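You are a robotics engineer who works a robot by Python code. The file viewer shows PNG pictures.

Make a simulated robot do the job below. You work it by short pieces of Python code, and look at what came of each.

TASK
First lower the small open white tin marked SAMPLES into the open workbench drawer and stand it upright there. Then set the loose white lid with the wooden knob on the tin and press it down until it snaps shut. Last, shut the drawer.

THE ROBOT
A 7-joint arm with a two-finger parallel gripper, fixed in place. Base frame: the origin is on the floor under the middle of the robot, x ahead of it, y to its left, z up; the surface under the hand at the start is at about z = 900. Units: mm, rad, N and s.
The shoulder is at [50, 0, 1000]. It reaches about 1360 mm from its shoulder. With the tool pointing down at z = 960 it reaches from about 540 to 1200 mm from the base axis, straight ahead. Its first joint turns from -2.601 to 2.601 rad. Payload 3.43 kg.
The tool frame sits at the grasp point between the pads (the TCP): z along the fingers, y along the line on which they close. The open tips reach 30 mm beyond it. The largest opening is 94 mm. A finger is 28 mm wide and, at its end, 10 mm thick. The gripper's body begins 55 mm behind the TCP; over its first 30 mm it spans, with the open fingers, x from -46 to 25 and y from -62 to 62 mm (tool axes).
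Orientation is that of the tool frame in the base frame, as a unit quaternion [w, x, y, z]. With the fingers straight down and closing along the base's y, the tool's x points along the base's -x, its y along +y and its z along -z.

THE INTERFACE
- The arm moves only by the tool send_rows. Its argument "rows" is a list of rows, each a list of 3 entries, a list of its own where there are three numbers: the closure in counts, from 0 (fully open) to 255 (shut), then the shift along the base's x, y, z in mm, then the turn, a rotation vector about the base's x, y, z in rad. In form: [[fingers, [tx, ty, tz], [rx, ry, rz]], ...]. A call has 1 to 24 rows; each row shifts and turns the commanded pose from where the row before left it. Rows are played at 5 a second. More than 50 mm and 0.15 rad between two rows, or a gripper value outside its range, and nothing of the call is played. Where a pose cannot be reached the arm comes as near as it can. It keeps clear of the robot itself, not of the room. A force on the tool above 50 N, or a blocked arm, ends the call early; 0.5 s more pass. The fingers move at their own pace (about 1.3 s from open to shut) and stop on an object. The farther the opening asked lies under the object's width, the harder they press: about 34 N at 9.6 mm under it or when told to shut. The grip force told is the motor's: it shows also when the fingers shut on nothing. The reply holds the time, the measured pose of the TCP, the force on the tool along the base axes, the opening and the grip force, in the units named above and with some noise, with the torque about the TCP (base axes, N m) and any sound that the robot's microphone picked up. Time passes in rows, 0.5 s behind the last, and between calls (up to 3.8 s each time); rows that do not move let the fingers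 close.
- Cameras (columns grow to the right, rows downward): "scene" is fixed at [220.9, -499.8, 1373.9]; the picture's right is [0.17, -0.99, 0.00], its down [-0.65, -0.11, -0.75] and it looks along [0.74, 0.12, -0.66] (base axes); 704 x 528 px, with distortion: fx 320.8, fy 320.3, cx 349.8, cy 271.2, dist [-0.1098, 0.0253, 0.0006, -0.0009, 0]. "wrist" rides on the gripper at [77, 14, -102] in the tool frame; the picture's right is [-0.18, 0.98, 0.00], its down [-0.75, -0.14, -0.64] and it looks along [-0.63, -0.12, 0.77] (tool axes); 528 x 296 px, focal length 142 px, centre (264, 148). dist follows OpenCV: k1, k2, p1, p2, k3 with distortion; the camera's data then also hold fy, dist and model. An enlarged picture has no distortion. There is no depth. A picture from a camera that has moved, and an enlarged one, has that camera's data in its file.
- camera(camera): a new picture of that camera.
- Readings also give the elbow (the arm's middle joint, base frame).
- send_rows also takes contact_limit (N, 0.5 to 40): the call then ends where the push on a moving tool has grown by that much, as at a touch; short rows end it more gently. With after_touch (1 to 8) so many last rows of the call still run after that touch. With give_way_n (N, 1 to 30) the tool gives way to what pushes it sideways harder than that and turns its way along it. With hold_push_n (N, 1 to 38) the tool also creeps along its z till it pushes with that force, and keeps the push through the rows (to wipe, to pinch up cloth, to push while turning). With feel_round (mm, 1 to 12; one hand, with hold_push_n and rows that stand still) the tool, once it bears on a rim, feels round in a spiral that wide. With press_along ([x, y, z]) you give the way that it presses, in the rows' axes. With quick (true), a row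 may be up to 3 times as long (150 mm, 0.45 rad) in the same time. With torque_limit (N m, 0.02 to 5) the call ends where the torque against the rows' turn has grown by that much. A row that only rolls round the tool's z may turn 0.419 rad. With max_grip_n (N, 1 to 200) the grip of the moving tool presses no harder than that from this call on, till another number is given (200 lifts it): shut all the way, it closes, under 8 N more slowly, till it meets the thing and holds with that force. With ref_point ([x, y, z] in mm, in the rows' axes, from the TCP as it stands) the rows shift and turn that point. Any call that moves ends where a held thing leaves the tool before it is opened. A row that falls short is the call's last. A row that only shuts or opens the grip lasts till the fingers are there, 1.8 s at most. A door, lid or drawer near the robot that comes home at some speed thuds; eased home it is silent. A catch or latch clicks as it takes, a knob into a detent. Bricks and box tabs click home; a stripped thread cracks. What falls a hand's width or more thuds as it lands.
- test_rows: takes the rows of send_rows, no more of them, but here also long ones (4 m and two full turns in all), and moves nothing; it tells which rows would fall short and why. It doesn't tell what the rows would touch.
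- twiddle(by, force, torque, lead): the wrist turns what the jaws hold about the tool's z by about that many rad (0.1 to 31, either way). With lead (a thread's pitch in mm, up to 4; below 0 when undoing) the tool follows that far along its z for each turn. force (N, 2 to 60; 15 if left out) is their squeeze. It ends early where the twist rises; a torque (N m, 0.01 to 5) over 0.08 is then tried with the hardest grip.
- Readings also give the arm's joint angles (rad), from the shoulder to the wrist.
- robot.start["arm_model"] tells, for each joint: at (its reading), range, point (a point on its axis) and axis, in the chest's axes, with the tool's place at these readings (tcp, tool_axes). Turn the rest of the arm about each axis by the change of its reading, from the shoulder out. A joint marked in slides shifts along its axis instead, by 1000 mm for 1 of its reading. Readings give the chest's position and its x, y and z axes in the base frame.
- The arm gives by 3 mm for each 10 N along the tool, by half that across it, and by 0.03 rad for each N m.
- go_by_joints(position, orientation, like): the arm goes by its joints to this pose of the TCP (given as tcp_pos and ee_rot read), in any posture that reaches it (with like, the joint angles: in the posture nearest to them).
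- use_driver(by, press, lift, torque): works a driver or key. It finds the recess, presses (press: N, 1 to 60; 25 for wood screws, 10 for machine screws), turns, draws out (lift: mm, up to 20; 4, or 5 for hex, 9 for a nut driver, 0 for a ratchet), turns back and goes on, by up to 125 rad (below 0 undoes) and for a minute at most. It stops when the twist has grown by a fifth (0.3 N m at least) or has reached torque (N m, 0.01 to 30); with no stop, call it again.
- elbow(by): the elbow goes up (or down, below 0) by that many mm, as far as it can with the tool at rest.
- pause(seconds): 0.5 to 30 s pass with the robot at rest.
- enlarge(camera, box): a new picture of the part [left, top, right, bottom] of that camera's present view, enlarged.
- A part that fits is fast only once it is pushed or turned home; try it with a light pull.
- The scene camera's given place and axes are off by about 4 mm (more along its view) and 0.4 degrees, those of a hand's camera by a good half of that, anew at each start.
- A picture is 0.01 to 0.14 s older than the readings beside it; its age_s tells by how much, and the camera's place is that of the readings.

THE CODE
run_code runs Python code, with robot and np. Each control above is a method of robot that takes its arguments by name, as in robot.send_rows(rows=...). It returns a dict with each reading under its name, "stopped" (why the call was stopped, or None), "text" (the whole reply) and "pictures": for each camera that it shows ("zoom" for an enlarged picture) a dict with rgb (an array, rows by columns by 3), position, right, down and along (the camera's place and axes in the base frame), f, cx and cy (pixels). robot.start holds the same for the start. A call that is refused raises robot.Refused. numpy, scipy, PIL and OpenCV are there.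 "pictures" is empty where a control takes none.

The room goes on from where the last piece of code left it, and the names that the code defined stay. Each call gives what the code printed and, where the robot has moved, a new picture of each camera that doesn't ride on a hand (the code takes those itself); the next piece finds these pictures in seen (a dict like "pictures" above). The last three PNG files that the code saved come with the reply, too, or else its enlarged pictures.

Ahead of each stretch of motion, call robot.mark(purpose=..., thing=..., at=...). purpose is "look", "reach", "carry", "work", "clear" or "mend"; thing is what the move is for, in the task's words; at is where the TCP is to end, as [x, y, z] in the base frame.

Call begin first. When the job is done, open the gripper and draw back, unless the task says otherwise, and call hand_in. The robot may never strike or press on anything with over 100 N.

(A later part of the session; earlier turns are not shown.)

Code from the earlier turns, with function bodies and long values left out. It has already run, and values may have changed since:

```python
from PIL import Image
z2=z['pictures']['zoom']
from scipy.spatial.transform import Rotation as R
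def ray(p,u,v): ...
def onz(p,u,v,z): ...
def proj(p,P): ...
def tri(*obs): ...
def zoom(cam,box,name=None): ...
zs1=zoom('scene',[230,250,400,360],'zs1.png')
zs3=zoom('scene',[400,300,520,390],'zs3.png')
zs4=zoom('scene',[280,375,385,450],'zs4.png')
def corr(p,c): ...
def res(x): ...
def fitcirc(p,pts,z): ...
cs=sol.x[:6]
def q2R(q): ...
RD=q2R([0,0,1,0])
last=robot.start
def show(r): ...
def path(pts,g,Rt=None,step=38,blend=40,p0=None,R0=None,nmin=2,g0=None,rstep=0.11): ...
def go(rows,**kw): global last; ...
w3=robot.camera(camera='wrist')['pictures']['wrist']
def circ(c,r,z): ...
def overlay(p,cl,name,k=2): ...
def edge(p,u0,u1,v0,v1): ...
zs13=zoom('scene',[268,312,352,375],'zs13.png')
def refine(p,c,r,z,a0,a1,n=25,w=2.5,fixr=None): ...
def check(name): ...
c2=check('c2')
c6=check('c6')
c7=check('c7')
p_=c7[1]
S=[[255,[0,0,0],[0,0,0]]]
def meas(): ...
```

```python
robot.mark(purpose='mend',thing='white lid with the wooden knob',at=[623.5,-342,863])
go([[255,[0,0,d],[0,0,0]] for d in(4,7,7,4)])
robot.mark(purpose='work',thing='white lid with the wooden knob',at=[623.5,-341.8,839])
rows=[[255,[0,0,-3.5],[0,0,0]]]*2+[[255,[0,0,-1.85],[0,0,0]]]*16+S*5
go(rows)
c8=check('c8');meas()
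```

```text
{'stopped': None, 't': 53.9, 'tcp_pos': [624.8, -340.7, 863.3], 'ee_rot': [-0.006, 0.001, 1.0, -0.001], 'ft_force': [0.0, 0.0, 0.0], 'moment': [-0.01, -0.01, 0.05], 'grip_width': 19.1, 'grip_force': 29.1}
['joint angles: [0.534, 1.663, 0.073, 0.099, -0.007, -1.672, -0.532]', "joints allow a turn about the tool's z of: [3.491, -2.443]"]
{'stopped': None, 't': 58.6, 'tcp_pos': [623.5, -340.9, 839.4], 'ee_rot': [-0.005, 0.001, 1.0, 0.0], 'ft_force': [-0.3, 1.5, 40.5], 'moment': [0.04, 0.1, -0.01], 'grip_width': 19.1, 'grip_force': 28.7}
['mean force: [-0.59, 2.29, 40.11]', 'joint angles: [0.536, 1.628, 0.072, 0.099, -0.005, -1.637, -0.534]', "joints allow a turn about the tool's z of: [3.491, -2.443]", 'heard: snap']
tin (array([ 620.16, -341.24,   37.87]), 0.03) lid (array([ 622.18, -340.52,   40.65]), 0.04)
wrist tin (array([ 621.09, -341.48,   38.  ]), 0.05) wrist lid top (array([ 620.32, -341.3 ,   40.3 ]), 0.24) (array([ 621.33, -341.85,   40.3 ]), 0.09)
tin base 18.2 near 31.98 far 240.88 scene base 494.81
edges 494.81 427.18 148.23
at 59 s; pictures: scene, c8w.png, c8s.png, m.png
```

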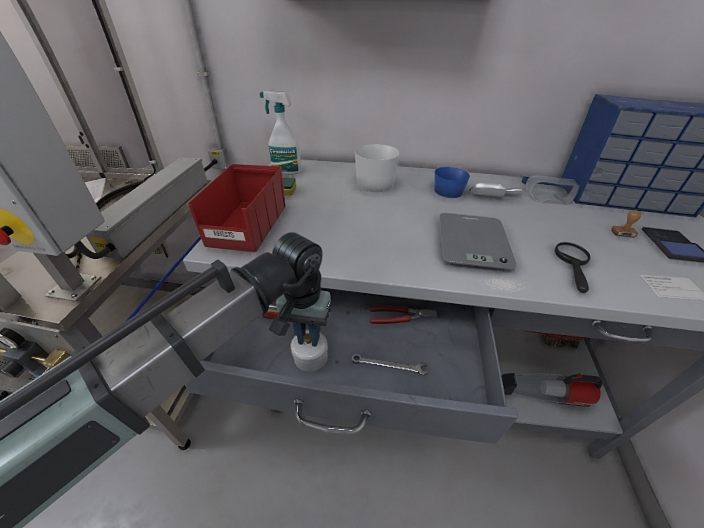

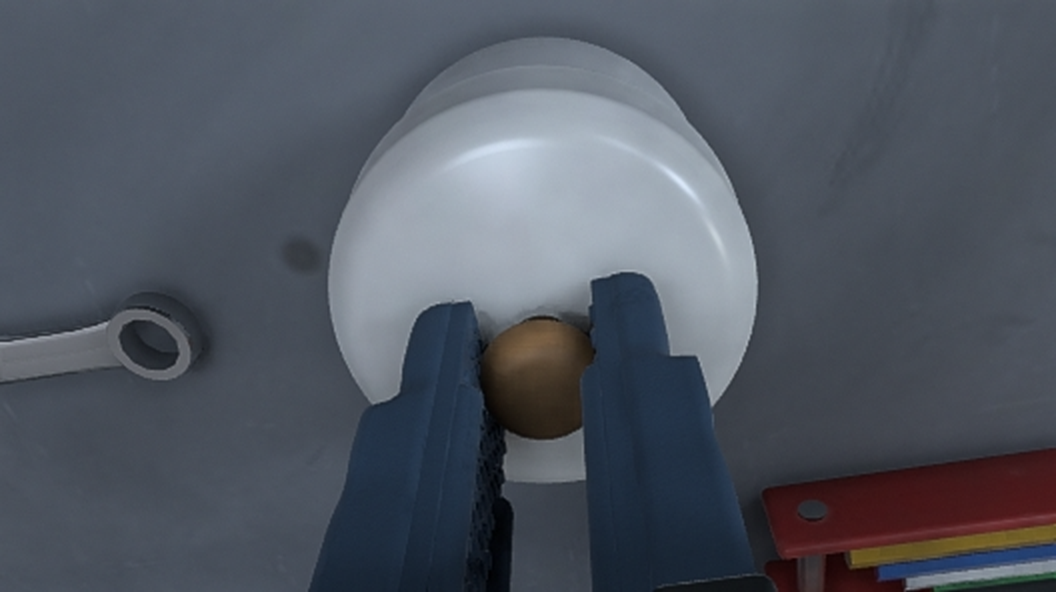

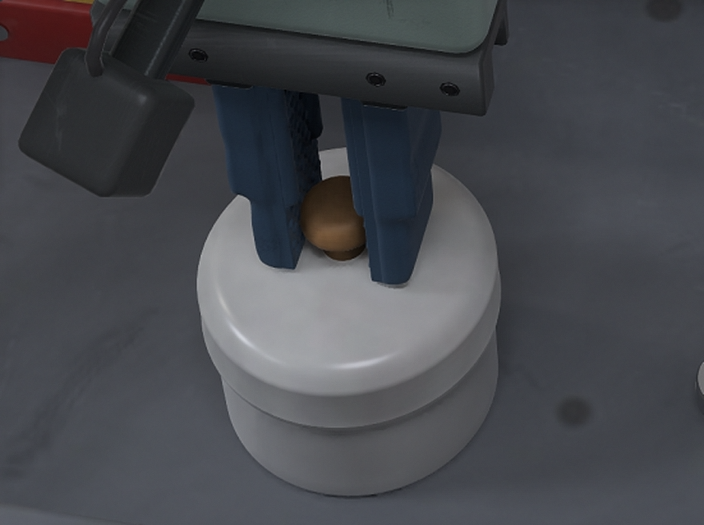

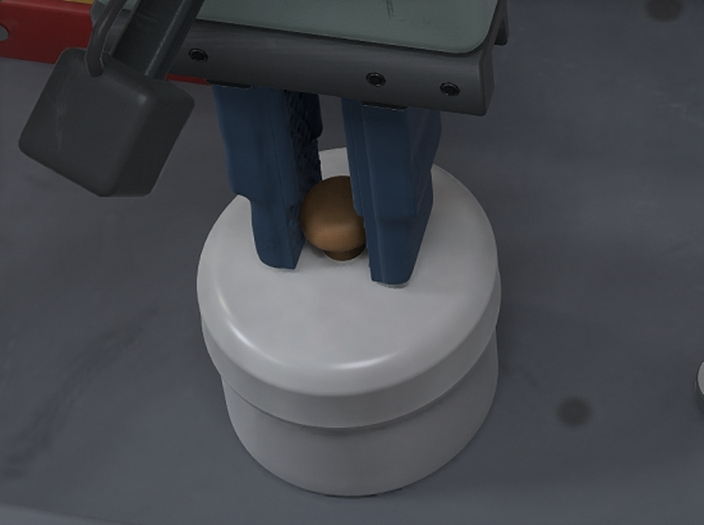

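```python
robot.mark(purpose='clear',thing='white lid with the wooden knob',at=[623.5,-341,840])
go([[255,[0,0,d],[0,0,0]] for d in(3.5,3.5,3,2,1)]+[[130,[0,0,0],[0,0,0]]]*2)
c9=check('c9');meas()
```

```text
{'stopped': None, 't': 60.7, 'tcp_pos': [624.2, -341.6, 840.3], 'ee_rot': [-0.009, 0.001, 1.0, -0.001], 'ft_force': [-0.1, 0.1, 4.7], 'moment': [0.14, -0.06, -0.02], 'grip_width': 46.0, 'grip_force': 0.0}
['mean force: [-0.15, 0.06, 5.17]', 'joint angles: [0.534, 1.628, 0.073, 0.099, -0.007, -1.642, -0.532]', "joints allow a turn about the tool's z of: [3.491, -2.443]"]
tin (array([ 621.22, -340.96,   38.77]), 0.91) lid (array([ 622.55, -342.26,   41.05]), 1.2)
wrist tin (array([ 620.97, -345.  ,   38.  ]), 0.83) wrist lid top (array([ 627.53, -341.4 ,   40.3 ]), 1.23) (array([ 619.9 , -341.78,   40.3 ]), 0.68)
tin base 18.71 near 30.04 far 234.23 scene base 479.74
edges 479.83 409.33 137.74
at 61 s; pictures: scene, c9w.png, c9s.png, m.png
```

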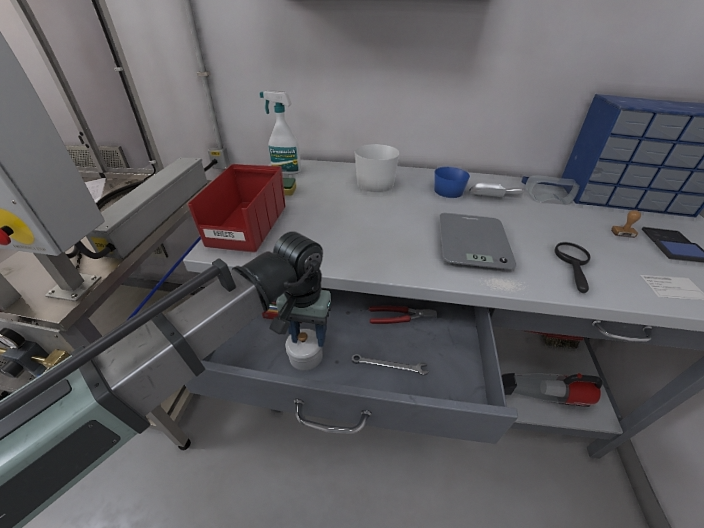

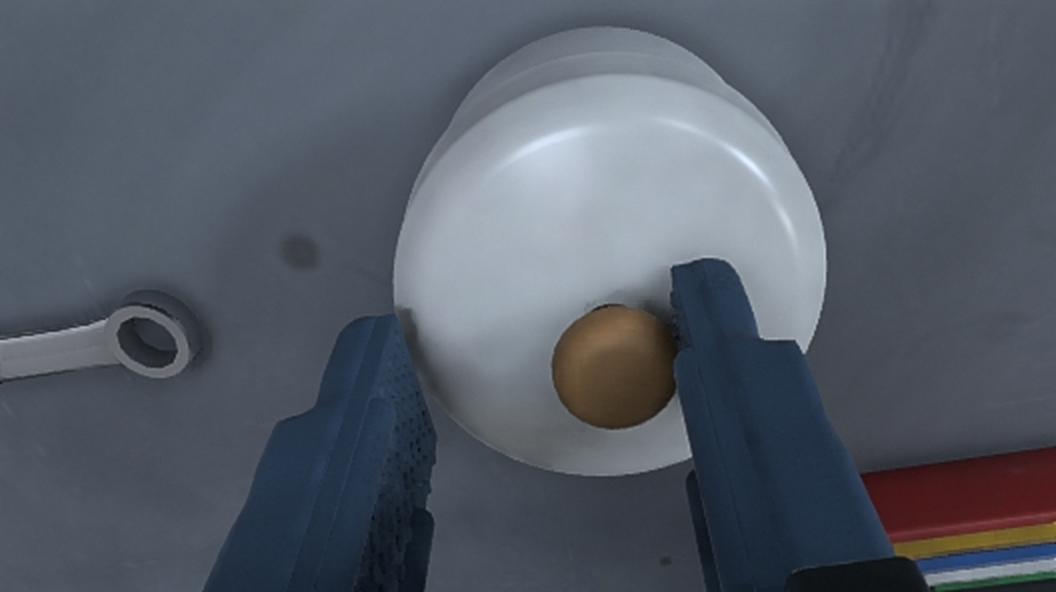

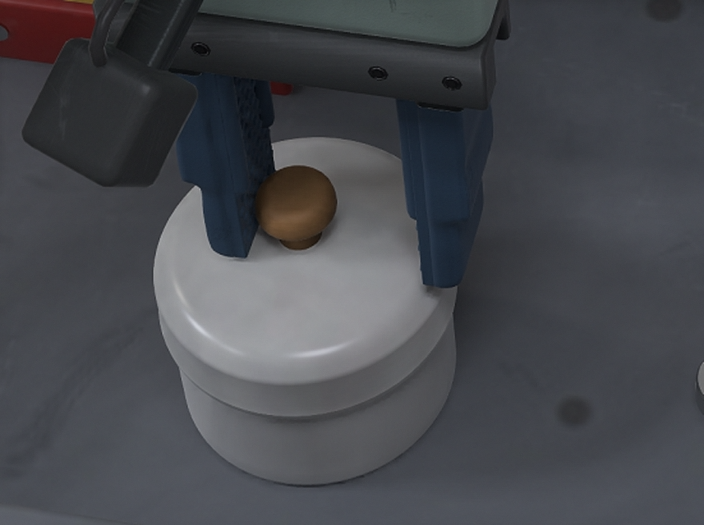

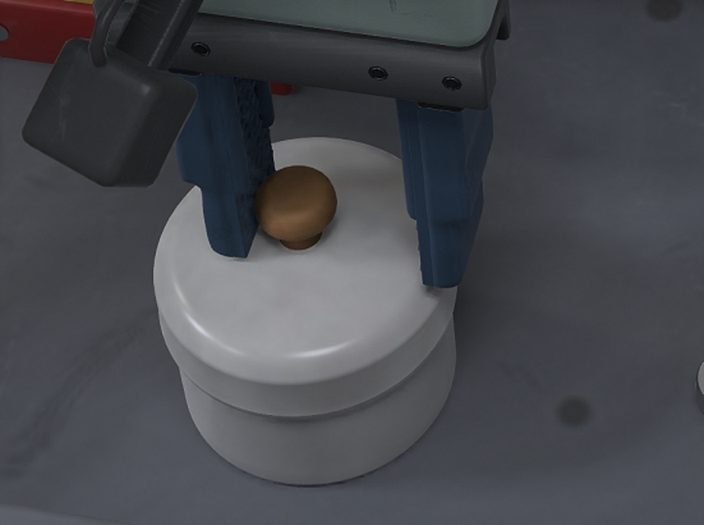

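```python
robot.mark(purpose='clear',thing='white lid with the wooden knob',at=[624,-330,915])
go([[130,d,[0,0,0]] for d in([0,0,1.5],[0,1.5,0.9],[0,4,1.6],[0,4,8],[0,2,20],[0,0,28],[0,0,16])])
ps=zoom('scene',[268,312,352,375],'s10.png');Z=corr(ps,cs)
def seat(p_,c):
    Z=corr(p_,cs);a=refine(Z,c,37.8,749,125,280,fixr=37.88)[0];b=refine(Z,c,40.5,783.5,115,290,fixr=40.55)[0];return a[:2],b[:2],(b-a)[:2].round(2)
for n,p_ in (('home1',zs13),('29N',c2[1]),('nosnap',c6[1]),('37N',c7[1]),('40N',c8[1])): print(n,seat(p_,[621.3,-341.5]))
print('open',seat(c9[1],[621,-329]));print('now',seat(ps,[621,-329]))
w5=robot.camera(camera='wrist')['pictures']['wrist']
Image.fromarray(w5['rgb']).resize((1056,592),Image.LANCZOS).save('w5.png')
zs16=zoom('scene',[480,280,680,370],'zs16.png')
def onx(p,u,v,x):
    o,d=ray(p,u,v);return o+d*(x-o[0])/d[0]
Z=corr(zs4,cs)
for x in (486,490,494):
    m=[onx(Z,133,186,x),onx(Z,578,263,x)];zz=(m[0][2]+m[1][2])/2
    print(x,np.round(m),'bar',onz(Z,315,367,zz).round(1),'top edge',onx(Z,350,108,x).round(1))
```

```text
{'stopped': None, 't': 62.5, 'tcp_pos': [622.6, -329.2, 914.6], 'ee_rot': [-0.009, 0.002, 1.0, -0.002], 'ft_force': [0.2, 0.2, -0.4], 'moment': [-0.01, -0.02, 0.05], 'grip_width': 46.3, 'grip_force': 0.1}
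['joint angles: [0.518, 1.74, 0.073, 0.099, -0.01, -1.754, -0.52]', "joints allow a turn about the tool's z of: [3.491, -2.443]"]
home1 (array([ 621.42, -341.75]), array([ 622.42, -341.4 ]), array([1.  , 0.35]))
29N (array([ 621.27, -341.87]), array([ 622.39, -341.48]), array([1.12, 0.39]))
nosnap (array([ 620.93, -341.78]), array([ 622.42, -340.93]), array([1.49, 0.85]))
37N (array([ 620.69, -341.68]), array([ 621.89, -341.26]), array([1.2 , 0.42]))
40N (array([ 620.18, -341.22]), array([ 621.41, -340.84]), array([1.23, 0.38]))
open (array([ 621.47, -328.8 ]), array([ 622.7 , -328.35]), array([1.23, 0.45]))
now (array([ 621.48, -328.81]), array([ 622.68, -328.37]), array([1.2 , 0.44]))
486 [[ 486. -357.  802.]
 [ 486. -485.  800.]] bar [ 446.4 -419.2  801.1] top edge [ 486.  -422.9  866.1]
490 [[ 490. -355.  793.]
 [ 490. -485.  792.]] bar [ 449.8 -418.   792.4] top edge [ 490.  -421.7  858.4]
494 [[ 494. -353.  785.]
 [ 494. -484.  783.]] bar [ 453.2 -416.8  783.7] top edge [ 494.  -420.6  850.7]
at 63 s; pictures: scene, s10.png, w5.png, zs16.png
```

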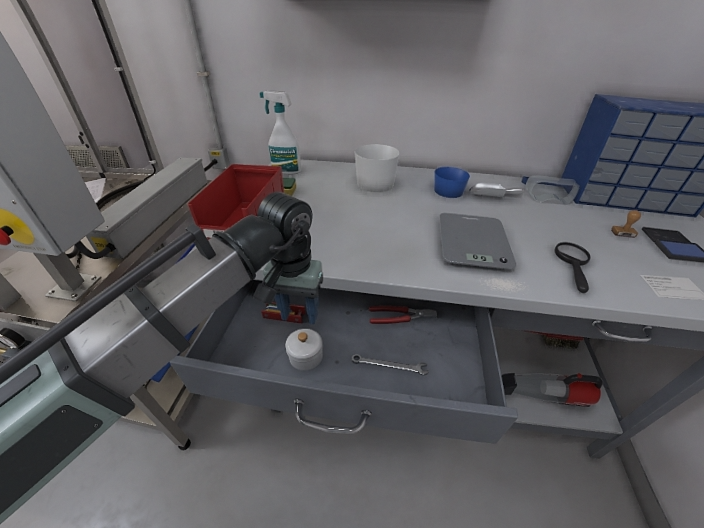

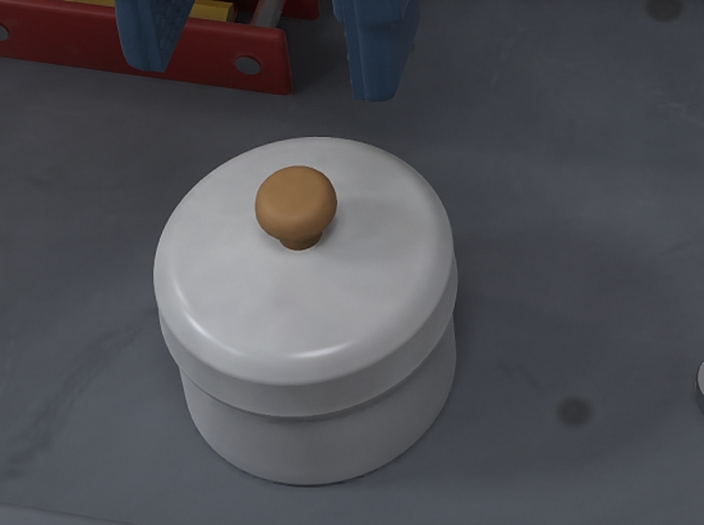

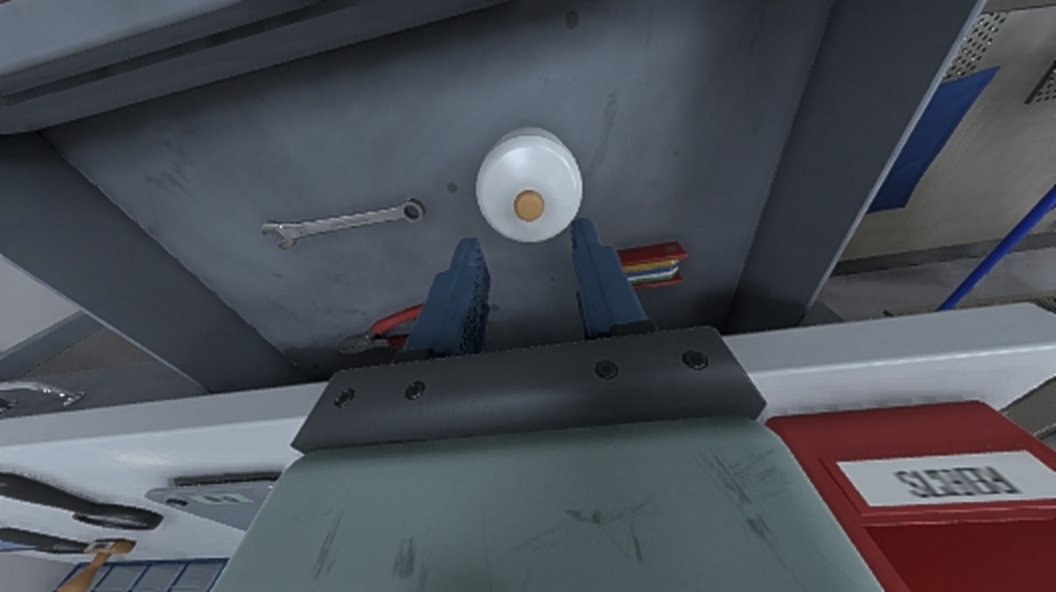

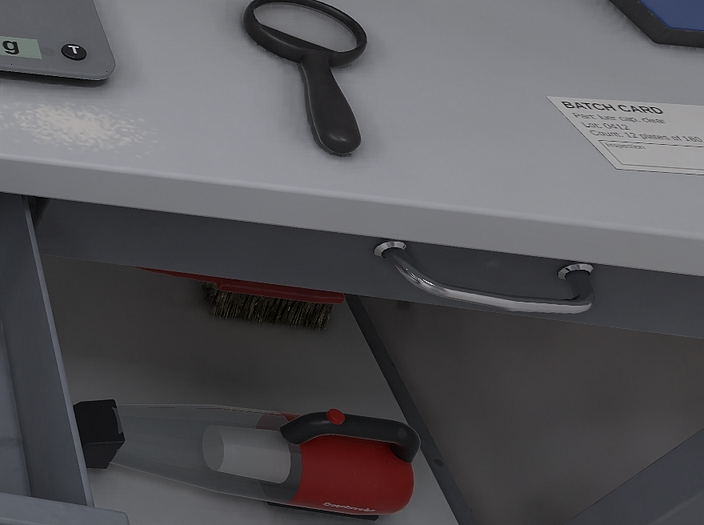

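```python
Z=corr(zs16,cs)
for z in (793,801,808): print(z,[onz(Z,u,v,z).round(0).tolist() for u,v in[(390,249),(575,271),(500,302)]])
print('mount tri',tri((Z,390,249),(w5,73/2,398/2)))
Z2=corr(z2,cs)
print('front bottom open',[onx(Z2,u,v,486).round(0) for u,v in[(66,342),(617,437),(27,289),(655,390)]])
for z in (735,742): print('closed bottom',[onz(Z,u,v,z).round(0).tolist() for u,v in[(45,254),(345,293),(703,337)]])
print('bench lower edge',[onx(corr(zs1,cs),u,v,734).round(0) for u,v in[(5,143),(700,227)]])
for th in (15,20,25,30):
    Rt=R.from_rotvec([0,-np.radians(th),0])*RD
    rows=path([[395,-420,925],[395,-420,812]],255,Rt=Rt,blend=50)
    print(th,Rt.apply([0,0,1]).round(2),len(rows),robot.test_rows(rows=rows+[[255,[340,0,0],[0,0,0]]])['text'])
```

```text
793 [[791.0, -1021.0, 793.0], [791.0, -1150.0, 793.0], [750.0, -1079.0, 793.0]]
801 [[783.0, -1014.0, 801.0], [783.0, -1141.0, 801.0], [743.0, -1071.0, 801.0]]
808 [[776.0, -1007.0, 808.0], [776.0, -1133.0, 808.0], [736.0, -1064.0, 808.0]]
mount tri (array([  785.4, -1015.4,   799.3]), [0.7, 0.7])
front bottom open [array([ 486., -112.,  750.]), array([ 486., -737.,  748.]), array([ 486., -108.,  862.]), array([ 486., -736.,  860.])]
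closed bottom [[793.0, -781.0, 735.0], [791.0, -1016.0, 735.0], [792.0, -1276.0, 735.0]]
closed bottom [[787.0, -778.0, 742.0], [785.0, -1010.0, 742.0], [786.0, -1267.0, 742.0]]
bench lower edge [array([ 734., -120.,  864.]), array([ 734., -525.,  863.])]
15 [ 0.26  0.   -0.97] 12 every row is in reach
20 [ 0.34  0.   -0.94] 12 every row is in reach
25 [ 0.42  0.   -0.91] 12 would fall short: row 10, 11, 12 (row 10: joint 3, 4 at its end (1 is at the shoulder); short by 24.0 mm and 0.035 rad; another posture of the arm reaches the last pose)
30 [ 0.5   0.   -0.87] 12 would fall short: row 9, 10, 11, 12 (row 9: joint 3, 4 at its end (1 is at the shoulder); short by 12.0 mm and 0.017 rad; another posture of the arm reaches the last pose)
at 63 s; pictures: scene
```

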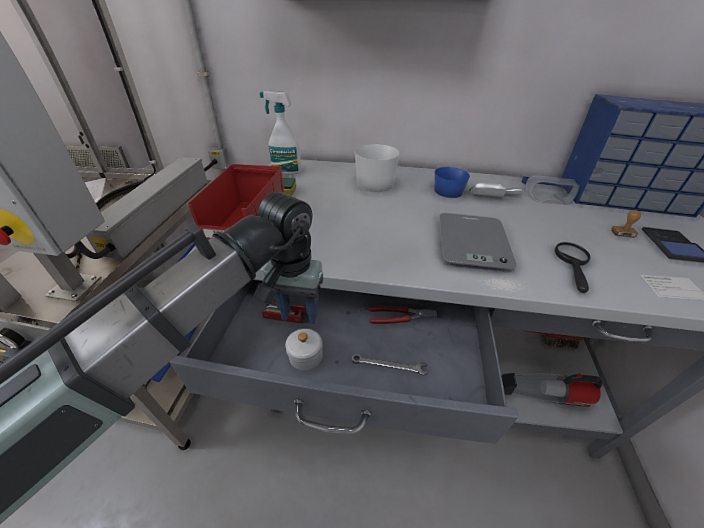

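```python
robot.mark(purpose='reach',thing='workbench drawer',at=[424,-420,803])
Rt=R.from_rotvec([0,-np.radians(20),0])*RD
go(path([[400,-420,928],[402,-420,803]],255,Rt=Rt,blend=50))
w6=robot.camera(camera='wrist')['pictures']['wrist']
Image.fromarray(w6['rgb']).resize((1056,592),Image.LANCZOS).save('w6.png')
print(proj(w6,[[486,-357,801],[486,-485,801],[446.4,-420,801]])*2)
zs17=zoom('scene',[220,330,440,495],'zs17.png')
```

```text
{'stopped': None, 't': 65.3, 'tcp_pos': [404.4, -420.2, 802.0], 'ee_rot': [0.174, -0.004, 0.985, 0.002], 'ft_force': [-0.8, -0.6, 0.2], 'moment': [0.0, -0.03, -0.02], 'grip_width': 0.0, 'grip_force': 5.6}
['joint angles: [0.976, 1.552, 0.002, 0.007, 0.298, -1.363, -1.018]', "joints allow a turn about the tool's z of: [4.014, -1.92]"]
[[642.1272136  332.99501587]
 [460.95655494 354.84589267]
 [543.03816256 320.7343535 ]]
at 65 s; pictures: scene, w6.png, zs17.png
```

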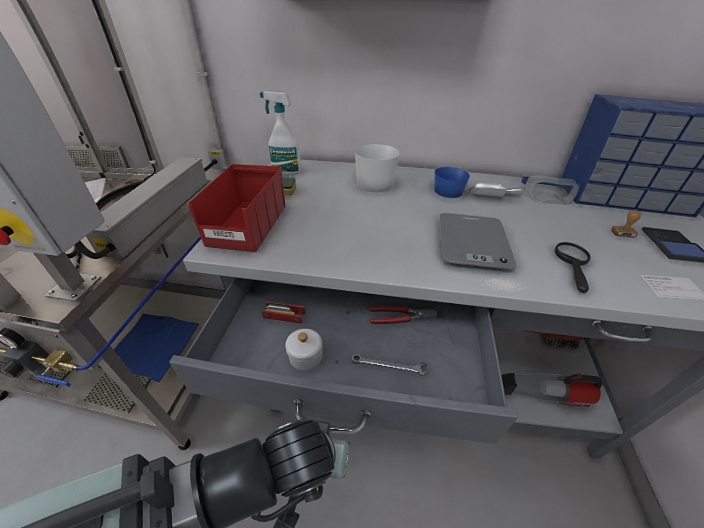

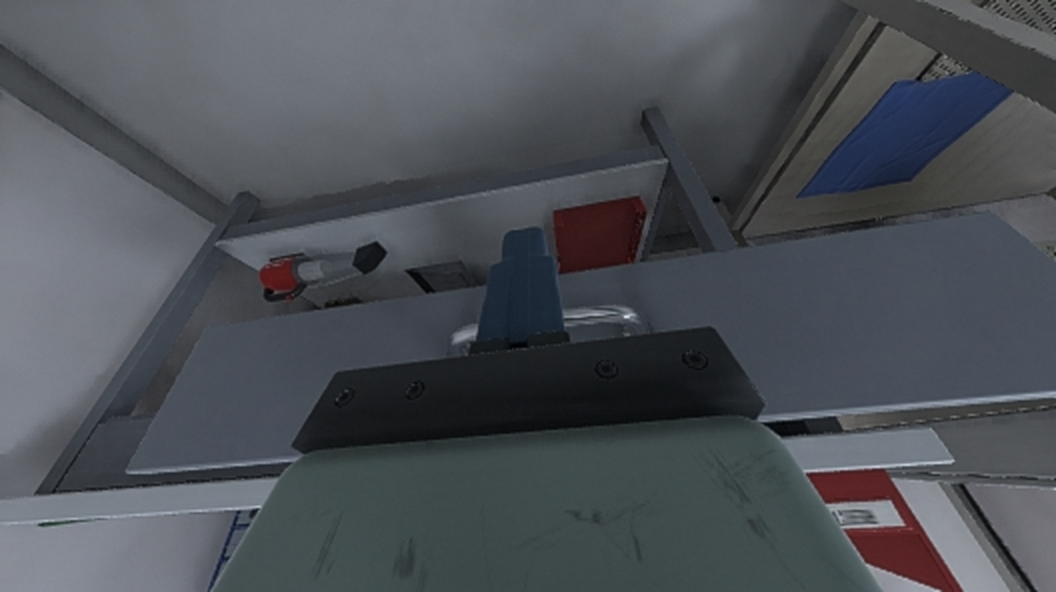

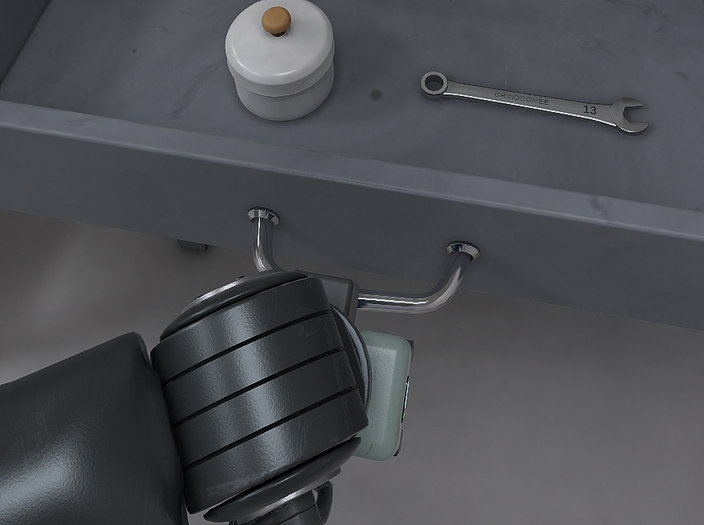

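```python
def plane(p,a,b):
    o,d1=ray(p,*a);_,d2=ray(p,*b);n=np.cross(d1,d2);return o,n/np.linalg.norm(n)
o,n=plane(w5,(0,258/2),(205/2,388/2));o2,d2=ray(corr(zs3,cs),540,245)
side=o2+d2*((o-o2)@n)/(d2@n);print('side wall top',side.round(0))
assert side[2]>835
st=[5,6,5,4,4,6,8,10]+[12]*16
wr=np.array([0]*6+[.5]+[1]*15+[.7,.3]);wr=wr/wr.sum()*np.radians(25)
rows=[[255,[s,0,0],[0,-float(a),0]] for s,a in zip(st,wr)]
rows[-2][1][0]=9;rows[-1][1][0]=6
print(sum(r[1][0] for r in rows),robot.test_rows(rows=rows+[[255,[100,0,-8],[0,0,0]]])['text'])
robot.mark(purpose='work',thing='workbench drawer',at=[723,-420,793])
go(rows,ref_point=[22.2,0,-2.6])
w7=robot.camera(camera='wrist')['pictures']['wrist']
Image.fromarray(w7['rgb']).resize((1056,592),Image.LANCZOS).save('w7.png')
zs18=zoom('scene',[200,230,520,440],'zs18.png')
```

```text
side wall top [ 661. -731.  833.]
Traceback (most recent call last):
  File "code38", line 6, in <module>
    assert side[2]>835
           ^^^^^^^^^^^
AssertionError
at 65 s; pictures: none, as the robot has not moved
```

```python
a=zoom('wrist',[370,185,470,241]);b=zoom('wrist',[55,205,155,261])
Image.fromarray(np.vstack([a['rgb'],b['rgb']])).resize((1056,1184),Image.LANCZOS).save('rail.png')
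print(a['position'])
for z in (864,855,845,835,827): print(z,(proj(a,[[803,-130,z],[803,-60,z]])*2).round(0).tolist(),(proj(w3,[[803,-700,z],[803,-600,z],[803,-150,z]])*2).round(0).tolist())
Image.fromarray(np.vstack([w3['rgb'][190:250,50:170],w3['rgb'][170:230,370:490]])).resize((960,960),Image.LANCZOS).save('rail3.png')
print('knob centre',tri((corr(ps,cs),296,203),(w5,528.5/2,205.5/2)))
```

```text
[ 296.7 -408.5  871.2]
864 [[194.0, 357.0], [478.0, 335.0]] [[201.0, 491.0], [292.0, 484.0], [829.0, 446.0]]
855 [[177.0, 320.0], [458.0, 298.0]] [[209.0, 480.0], [298.0, 474.0], [819.0, 434.0]]
845 [[159.0, 281.0], [436.0, 258.0]] [[218.0, 469.0], [305.0, 462.0], [809.0, 421.0]]
835 [[142.0, 242.0], [415.0, 219.0]] [[226.0, 459.0], [311.0, 451.0], [800.0, 409.0]]
827 [[128.0, 212.0], [398.0, 188.0]] [[232.0, 451.0], [315.0, 443.0], [793.0, 400.0]]
knob centre (array([ 622.3, -329.4,  821.5]), [0.6, 0.6])
at 65 s; pictures: rail.png, rail3.png
```

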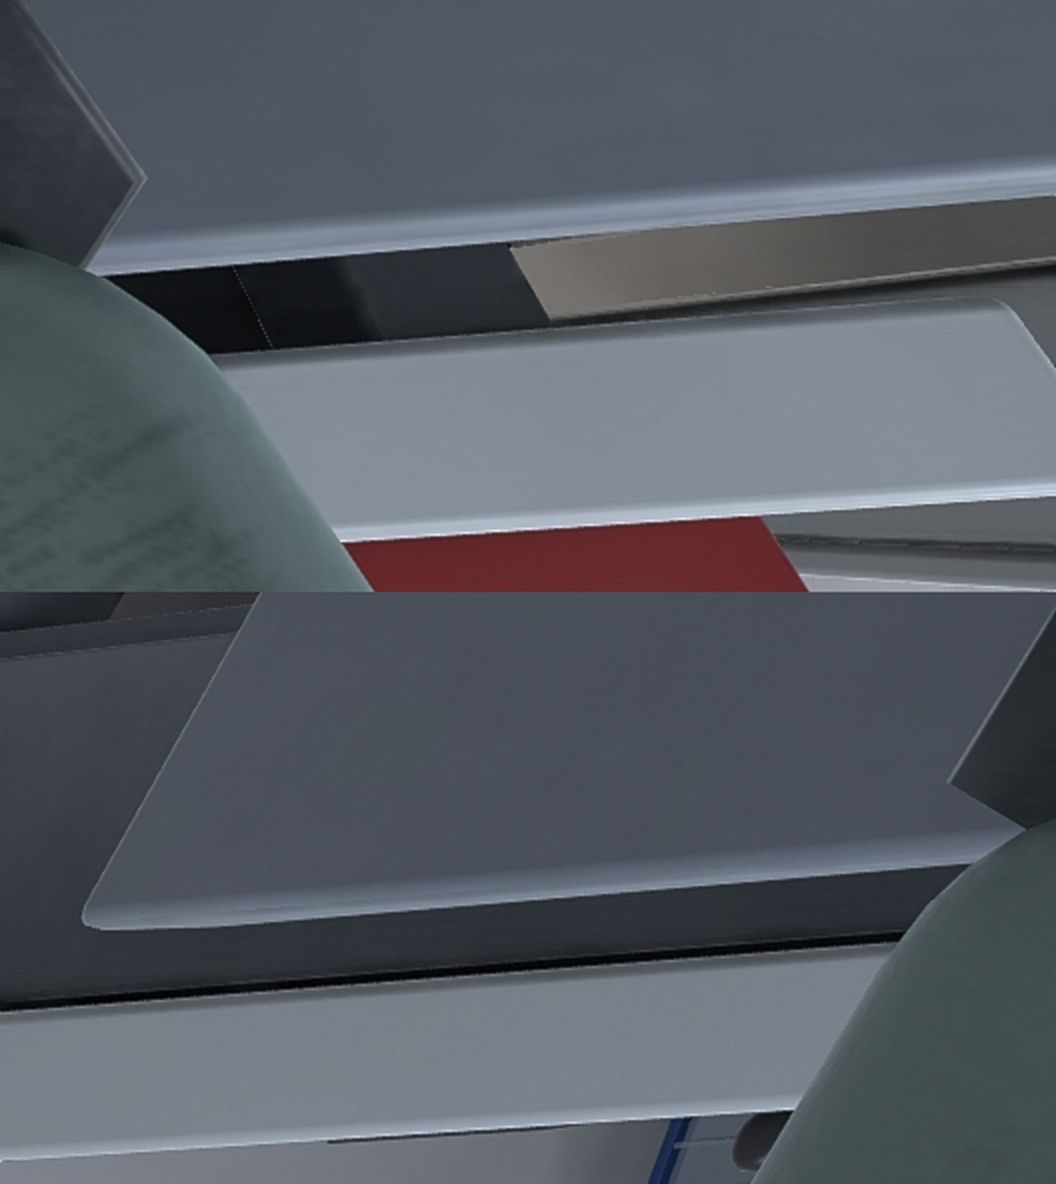

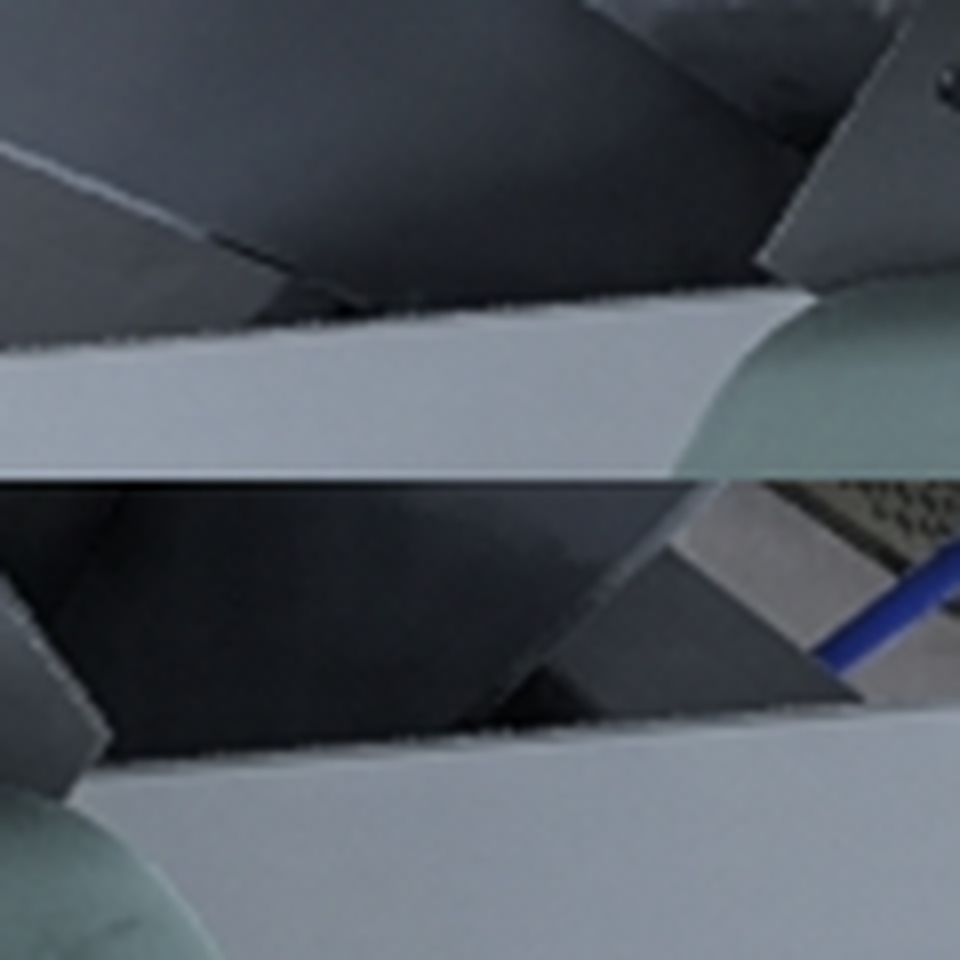

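```python
st=[5,6,5,4,4,6,8,10]+[13]*14+[10,6]
wr=np.array([0]*6+[.5]+[1]*15+[.7,.3]);wr=wr/wr.sum()*np.radians(25)
rows=[[255,[s,0,0],[0,-float(a),0]] for s,a in zip(st,wr)]
tr=robot.test_rows(rows=rows)['text'];print(sum(st),tr)
assert 'every row' in tr
robot.mark(purpose='work',thing='workbench drawer',at=[723,-420,793])
go(rows,ref_point=[22.2,0,-2.6])
w7=robot.camera(camera='wrist')['pictures']['wrist']
Image.fromarray(w7['rgb']).resize((1056,592),Image.LANCZOS).save('w7.png')
zs18=zoom('scene',[200,230,520,440],'zs18.png')
```

```text
246 every row is in reach
{'stopped': None, 't': 70.5, 'tcp_pos': [650.5, -419.9, 791.0], 'ee_rot': [0.383, -0.004, 0.924, 0.001], 'ft_force': [-4.6, 2.1, -2.0], 'moment': [0.0, 0.03, 0.02], 'grip_width': 0.0, 'grip_force': 5.6}
['joint angles: [0.742, 1.464, 0.061, 0.065, 0.639, -0.939, -0.995]', "joints allow a turn about the tool's z of: [4.014, -1.92]"]
at 71 s; pictures: scene, w7.png, zs18.png
```

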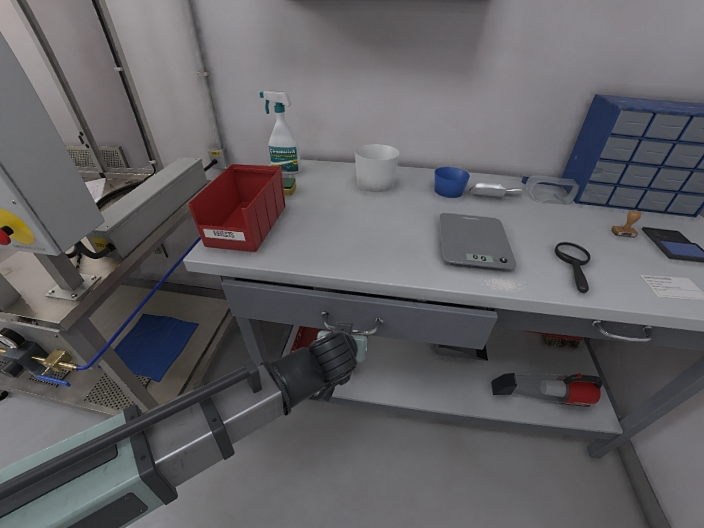

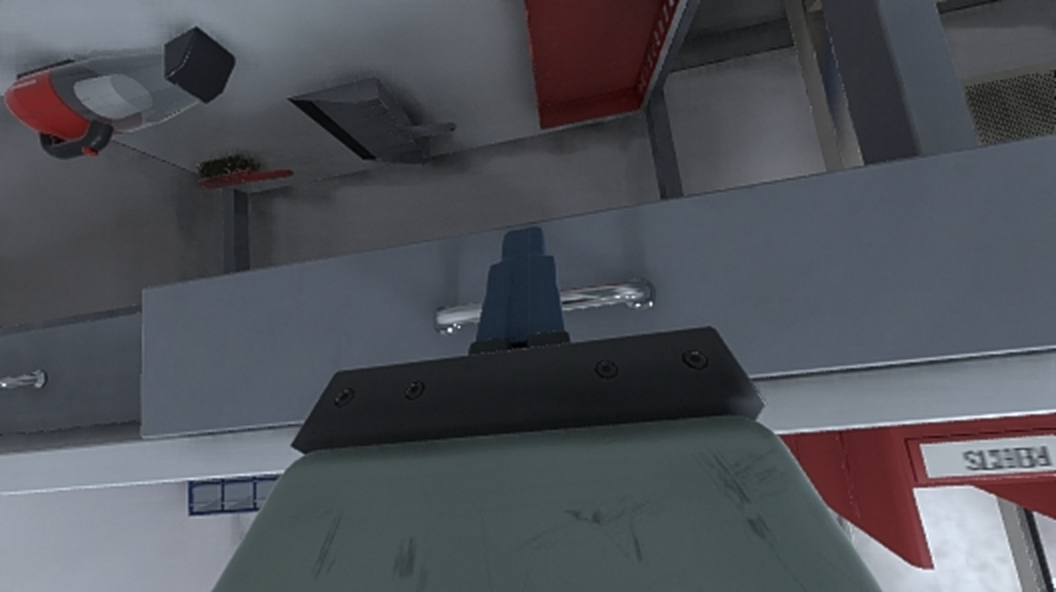

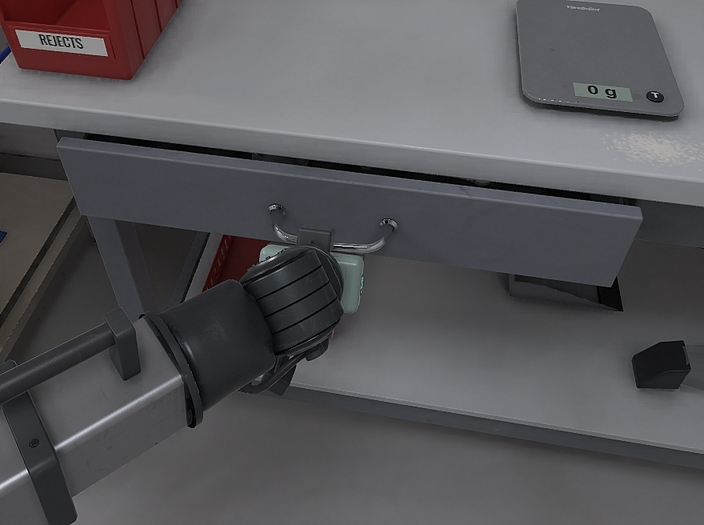

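```python
Z=corr(zs18,cs);m=[onz(Z,u,v,801) for u,v in[(277,209),(389,223)]];print(np.round(m))
rem=783-np.mean([a[0] for a in m]);print(rem)
assert 60<rem<82
robot.mark(purpose='work',thing='workbench drawer',at=[round(650.5+rem),-420,791])
rows=[[255,[(rem-10)/13,0,0],[0,0,0]]]*13+[[255,[2,0,0],[0,0,0]]]*10
go(rows,contact_limit=12)
w8=robot.camera(camera='wrist')['pictures']['wrist']
Image.fromarray(w8['rgb']).resize((1056,592),Image.LANCZOS).save('w8.png')
zs19=zoom('scene',[200,230,660,440],'zs19.png')
```

```text
[[ 711. -358.  801.]
 [ 711. -485.  801.]]
71.76964639763946
{'stopped': "stopped in row 23: the force on the tool changed by as much as was asked; the commanded pose now lies on the row's line, as far along as the tool got", 't': 75.9, 'tcp_pos': [726.8, -421.1, 791.8], 'ee_rot': [0.384, -0.003, 0.923, 0.0], 'ft_force': [0.3, -0.1, -1.5], 'moment': [0.02, 0.04, 0.0], 'grip_width': 0.0, 'grip_force': 5.5}
['joint angles: [0.667, 1.473, 0.091, 0.094, 0.597, -0.901, -0.913]', "joints allow a turn about the tool's z of: [3.84, -2.094]", 'heard: click', "stopped in row 23: the force on the tool changed by as much as was asked; the commanded pose now lies on the row's line, as far along as the tool got"]
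at 76 s; pictures: scene, w8.png, zs19.png
```

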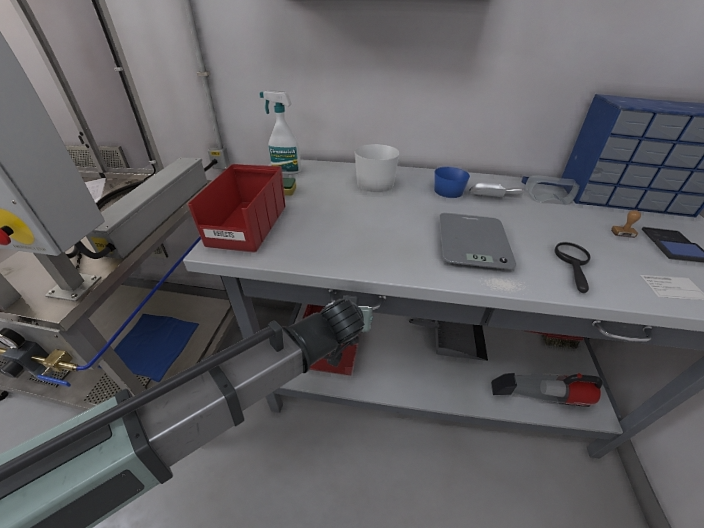

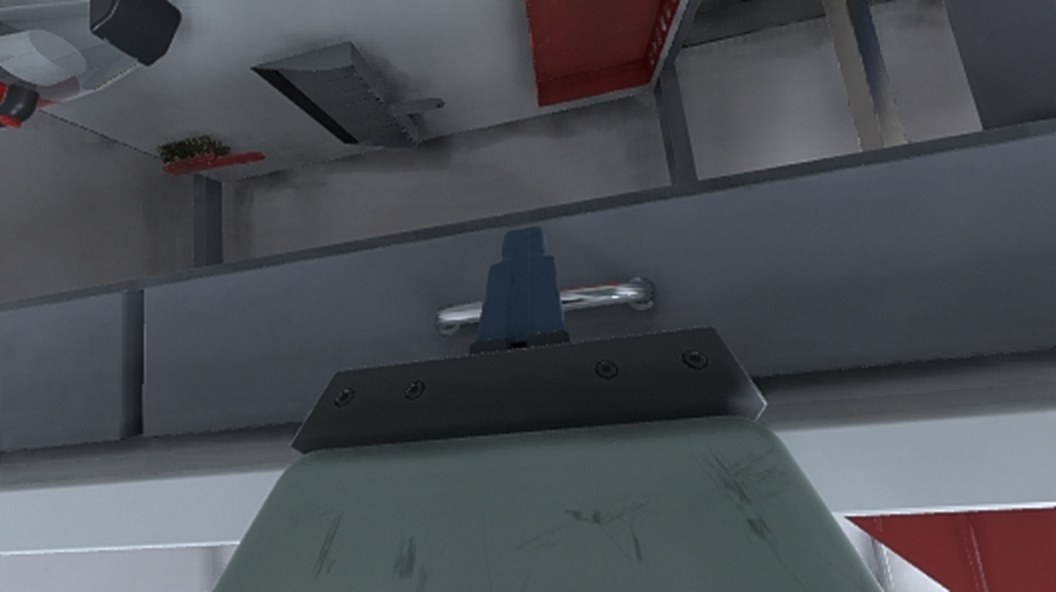

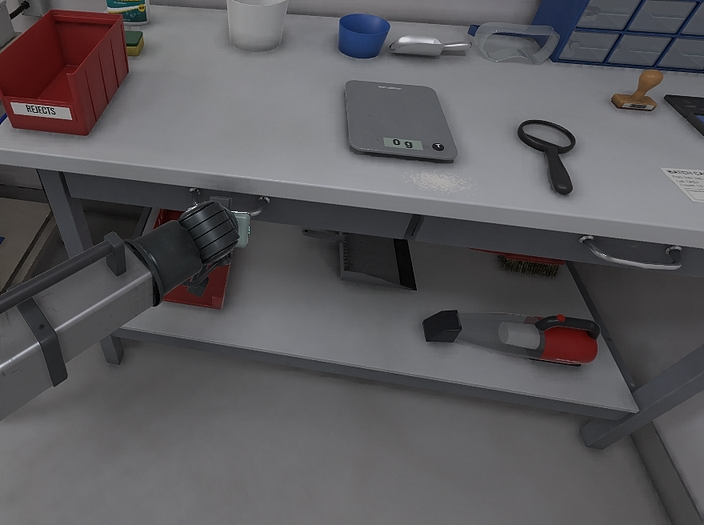

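```python
robot.mark(purpose='clear',thing='workbench drawer',at=[590,-420,880])
rows=path([[640,-420,792],[590,-420,880]],0,Rt=R.from_rotvec([0,-np.radians(25),0])*RD,step=30)
rows[0][0]=255;rows[1][0]=255
go(rows)
zs20=zoom('scene',[200,130,690,380],'zs20.png')
zs21=zoom('scene',[310,270,410,345],'zs21.png')
print(proj(corr(zs21,cs),[[783,-358,801],[783,-485,801],[743,-420,801],[778,-358,801]]).round(0))
```

```text
{'stopped': None, 't': 77.9, 'tcp_pos': [591.1, -419.8, 881.3], 'ee_rot': [0.216, 0.001, 0.976, 0.001], 'ft_force': [-0.2, 0.4, -0.9], 'moment': [0.0, -0.03, -0.02], 'grip_width': 93.9, 'grip_force': 0.1}
['joint angles: [0.744, 1.67, 0.059, 0.065, 0.298, -1.351, -0.761]', "joints allow a turn about the tool's z of: [3.665, -2.094]"]
[[156. 158.]
 [503. 199.]
 [306. 259.]
 [153. 167.]]
at 78 s; pictures: scene, zs20.png, zs21.png
```

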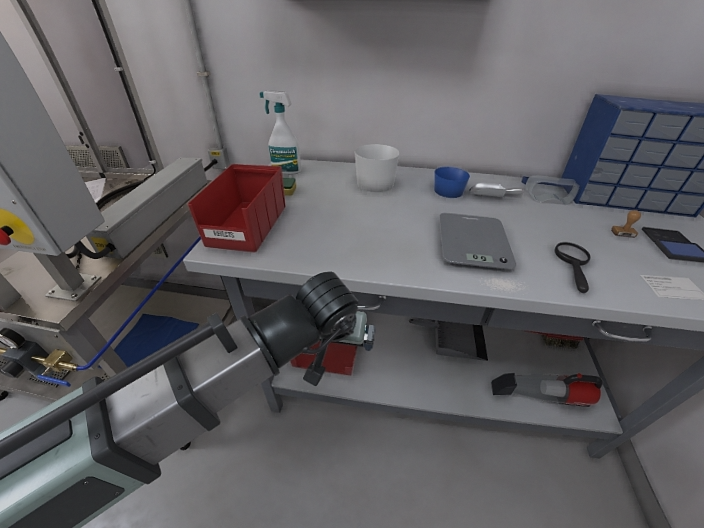

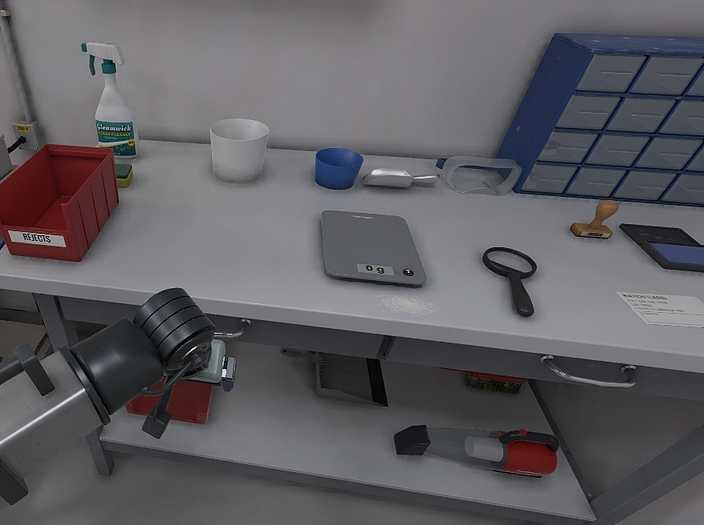

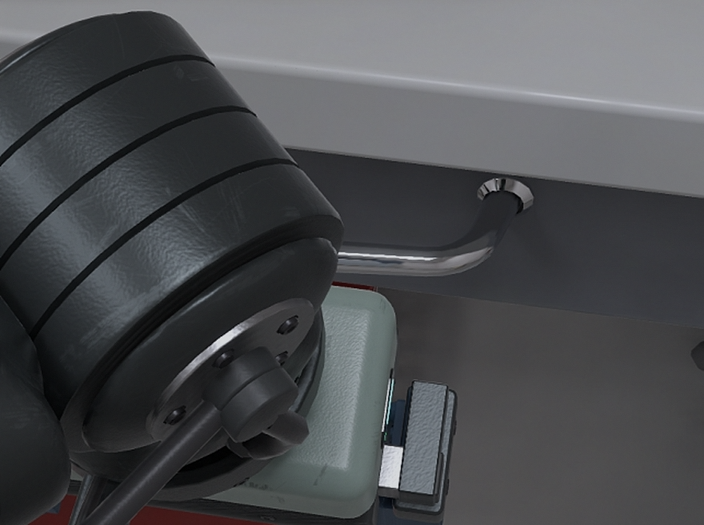

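Request:
hand_in()

```text
Handed in.
```

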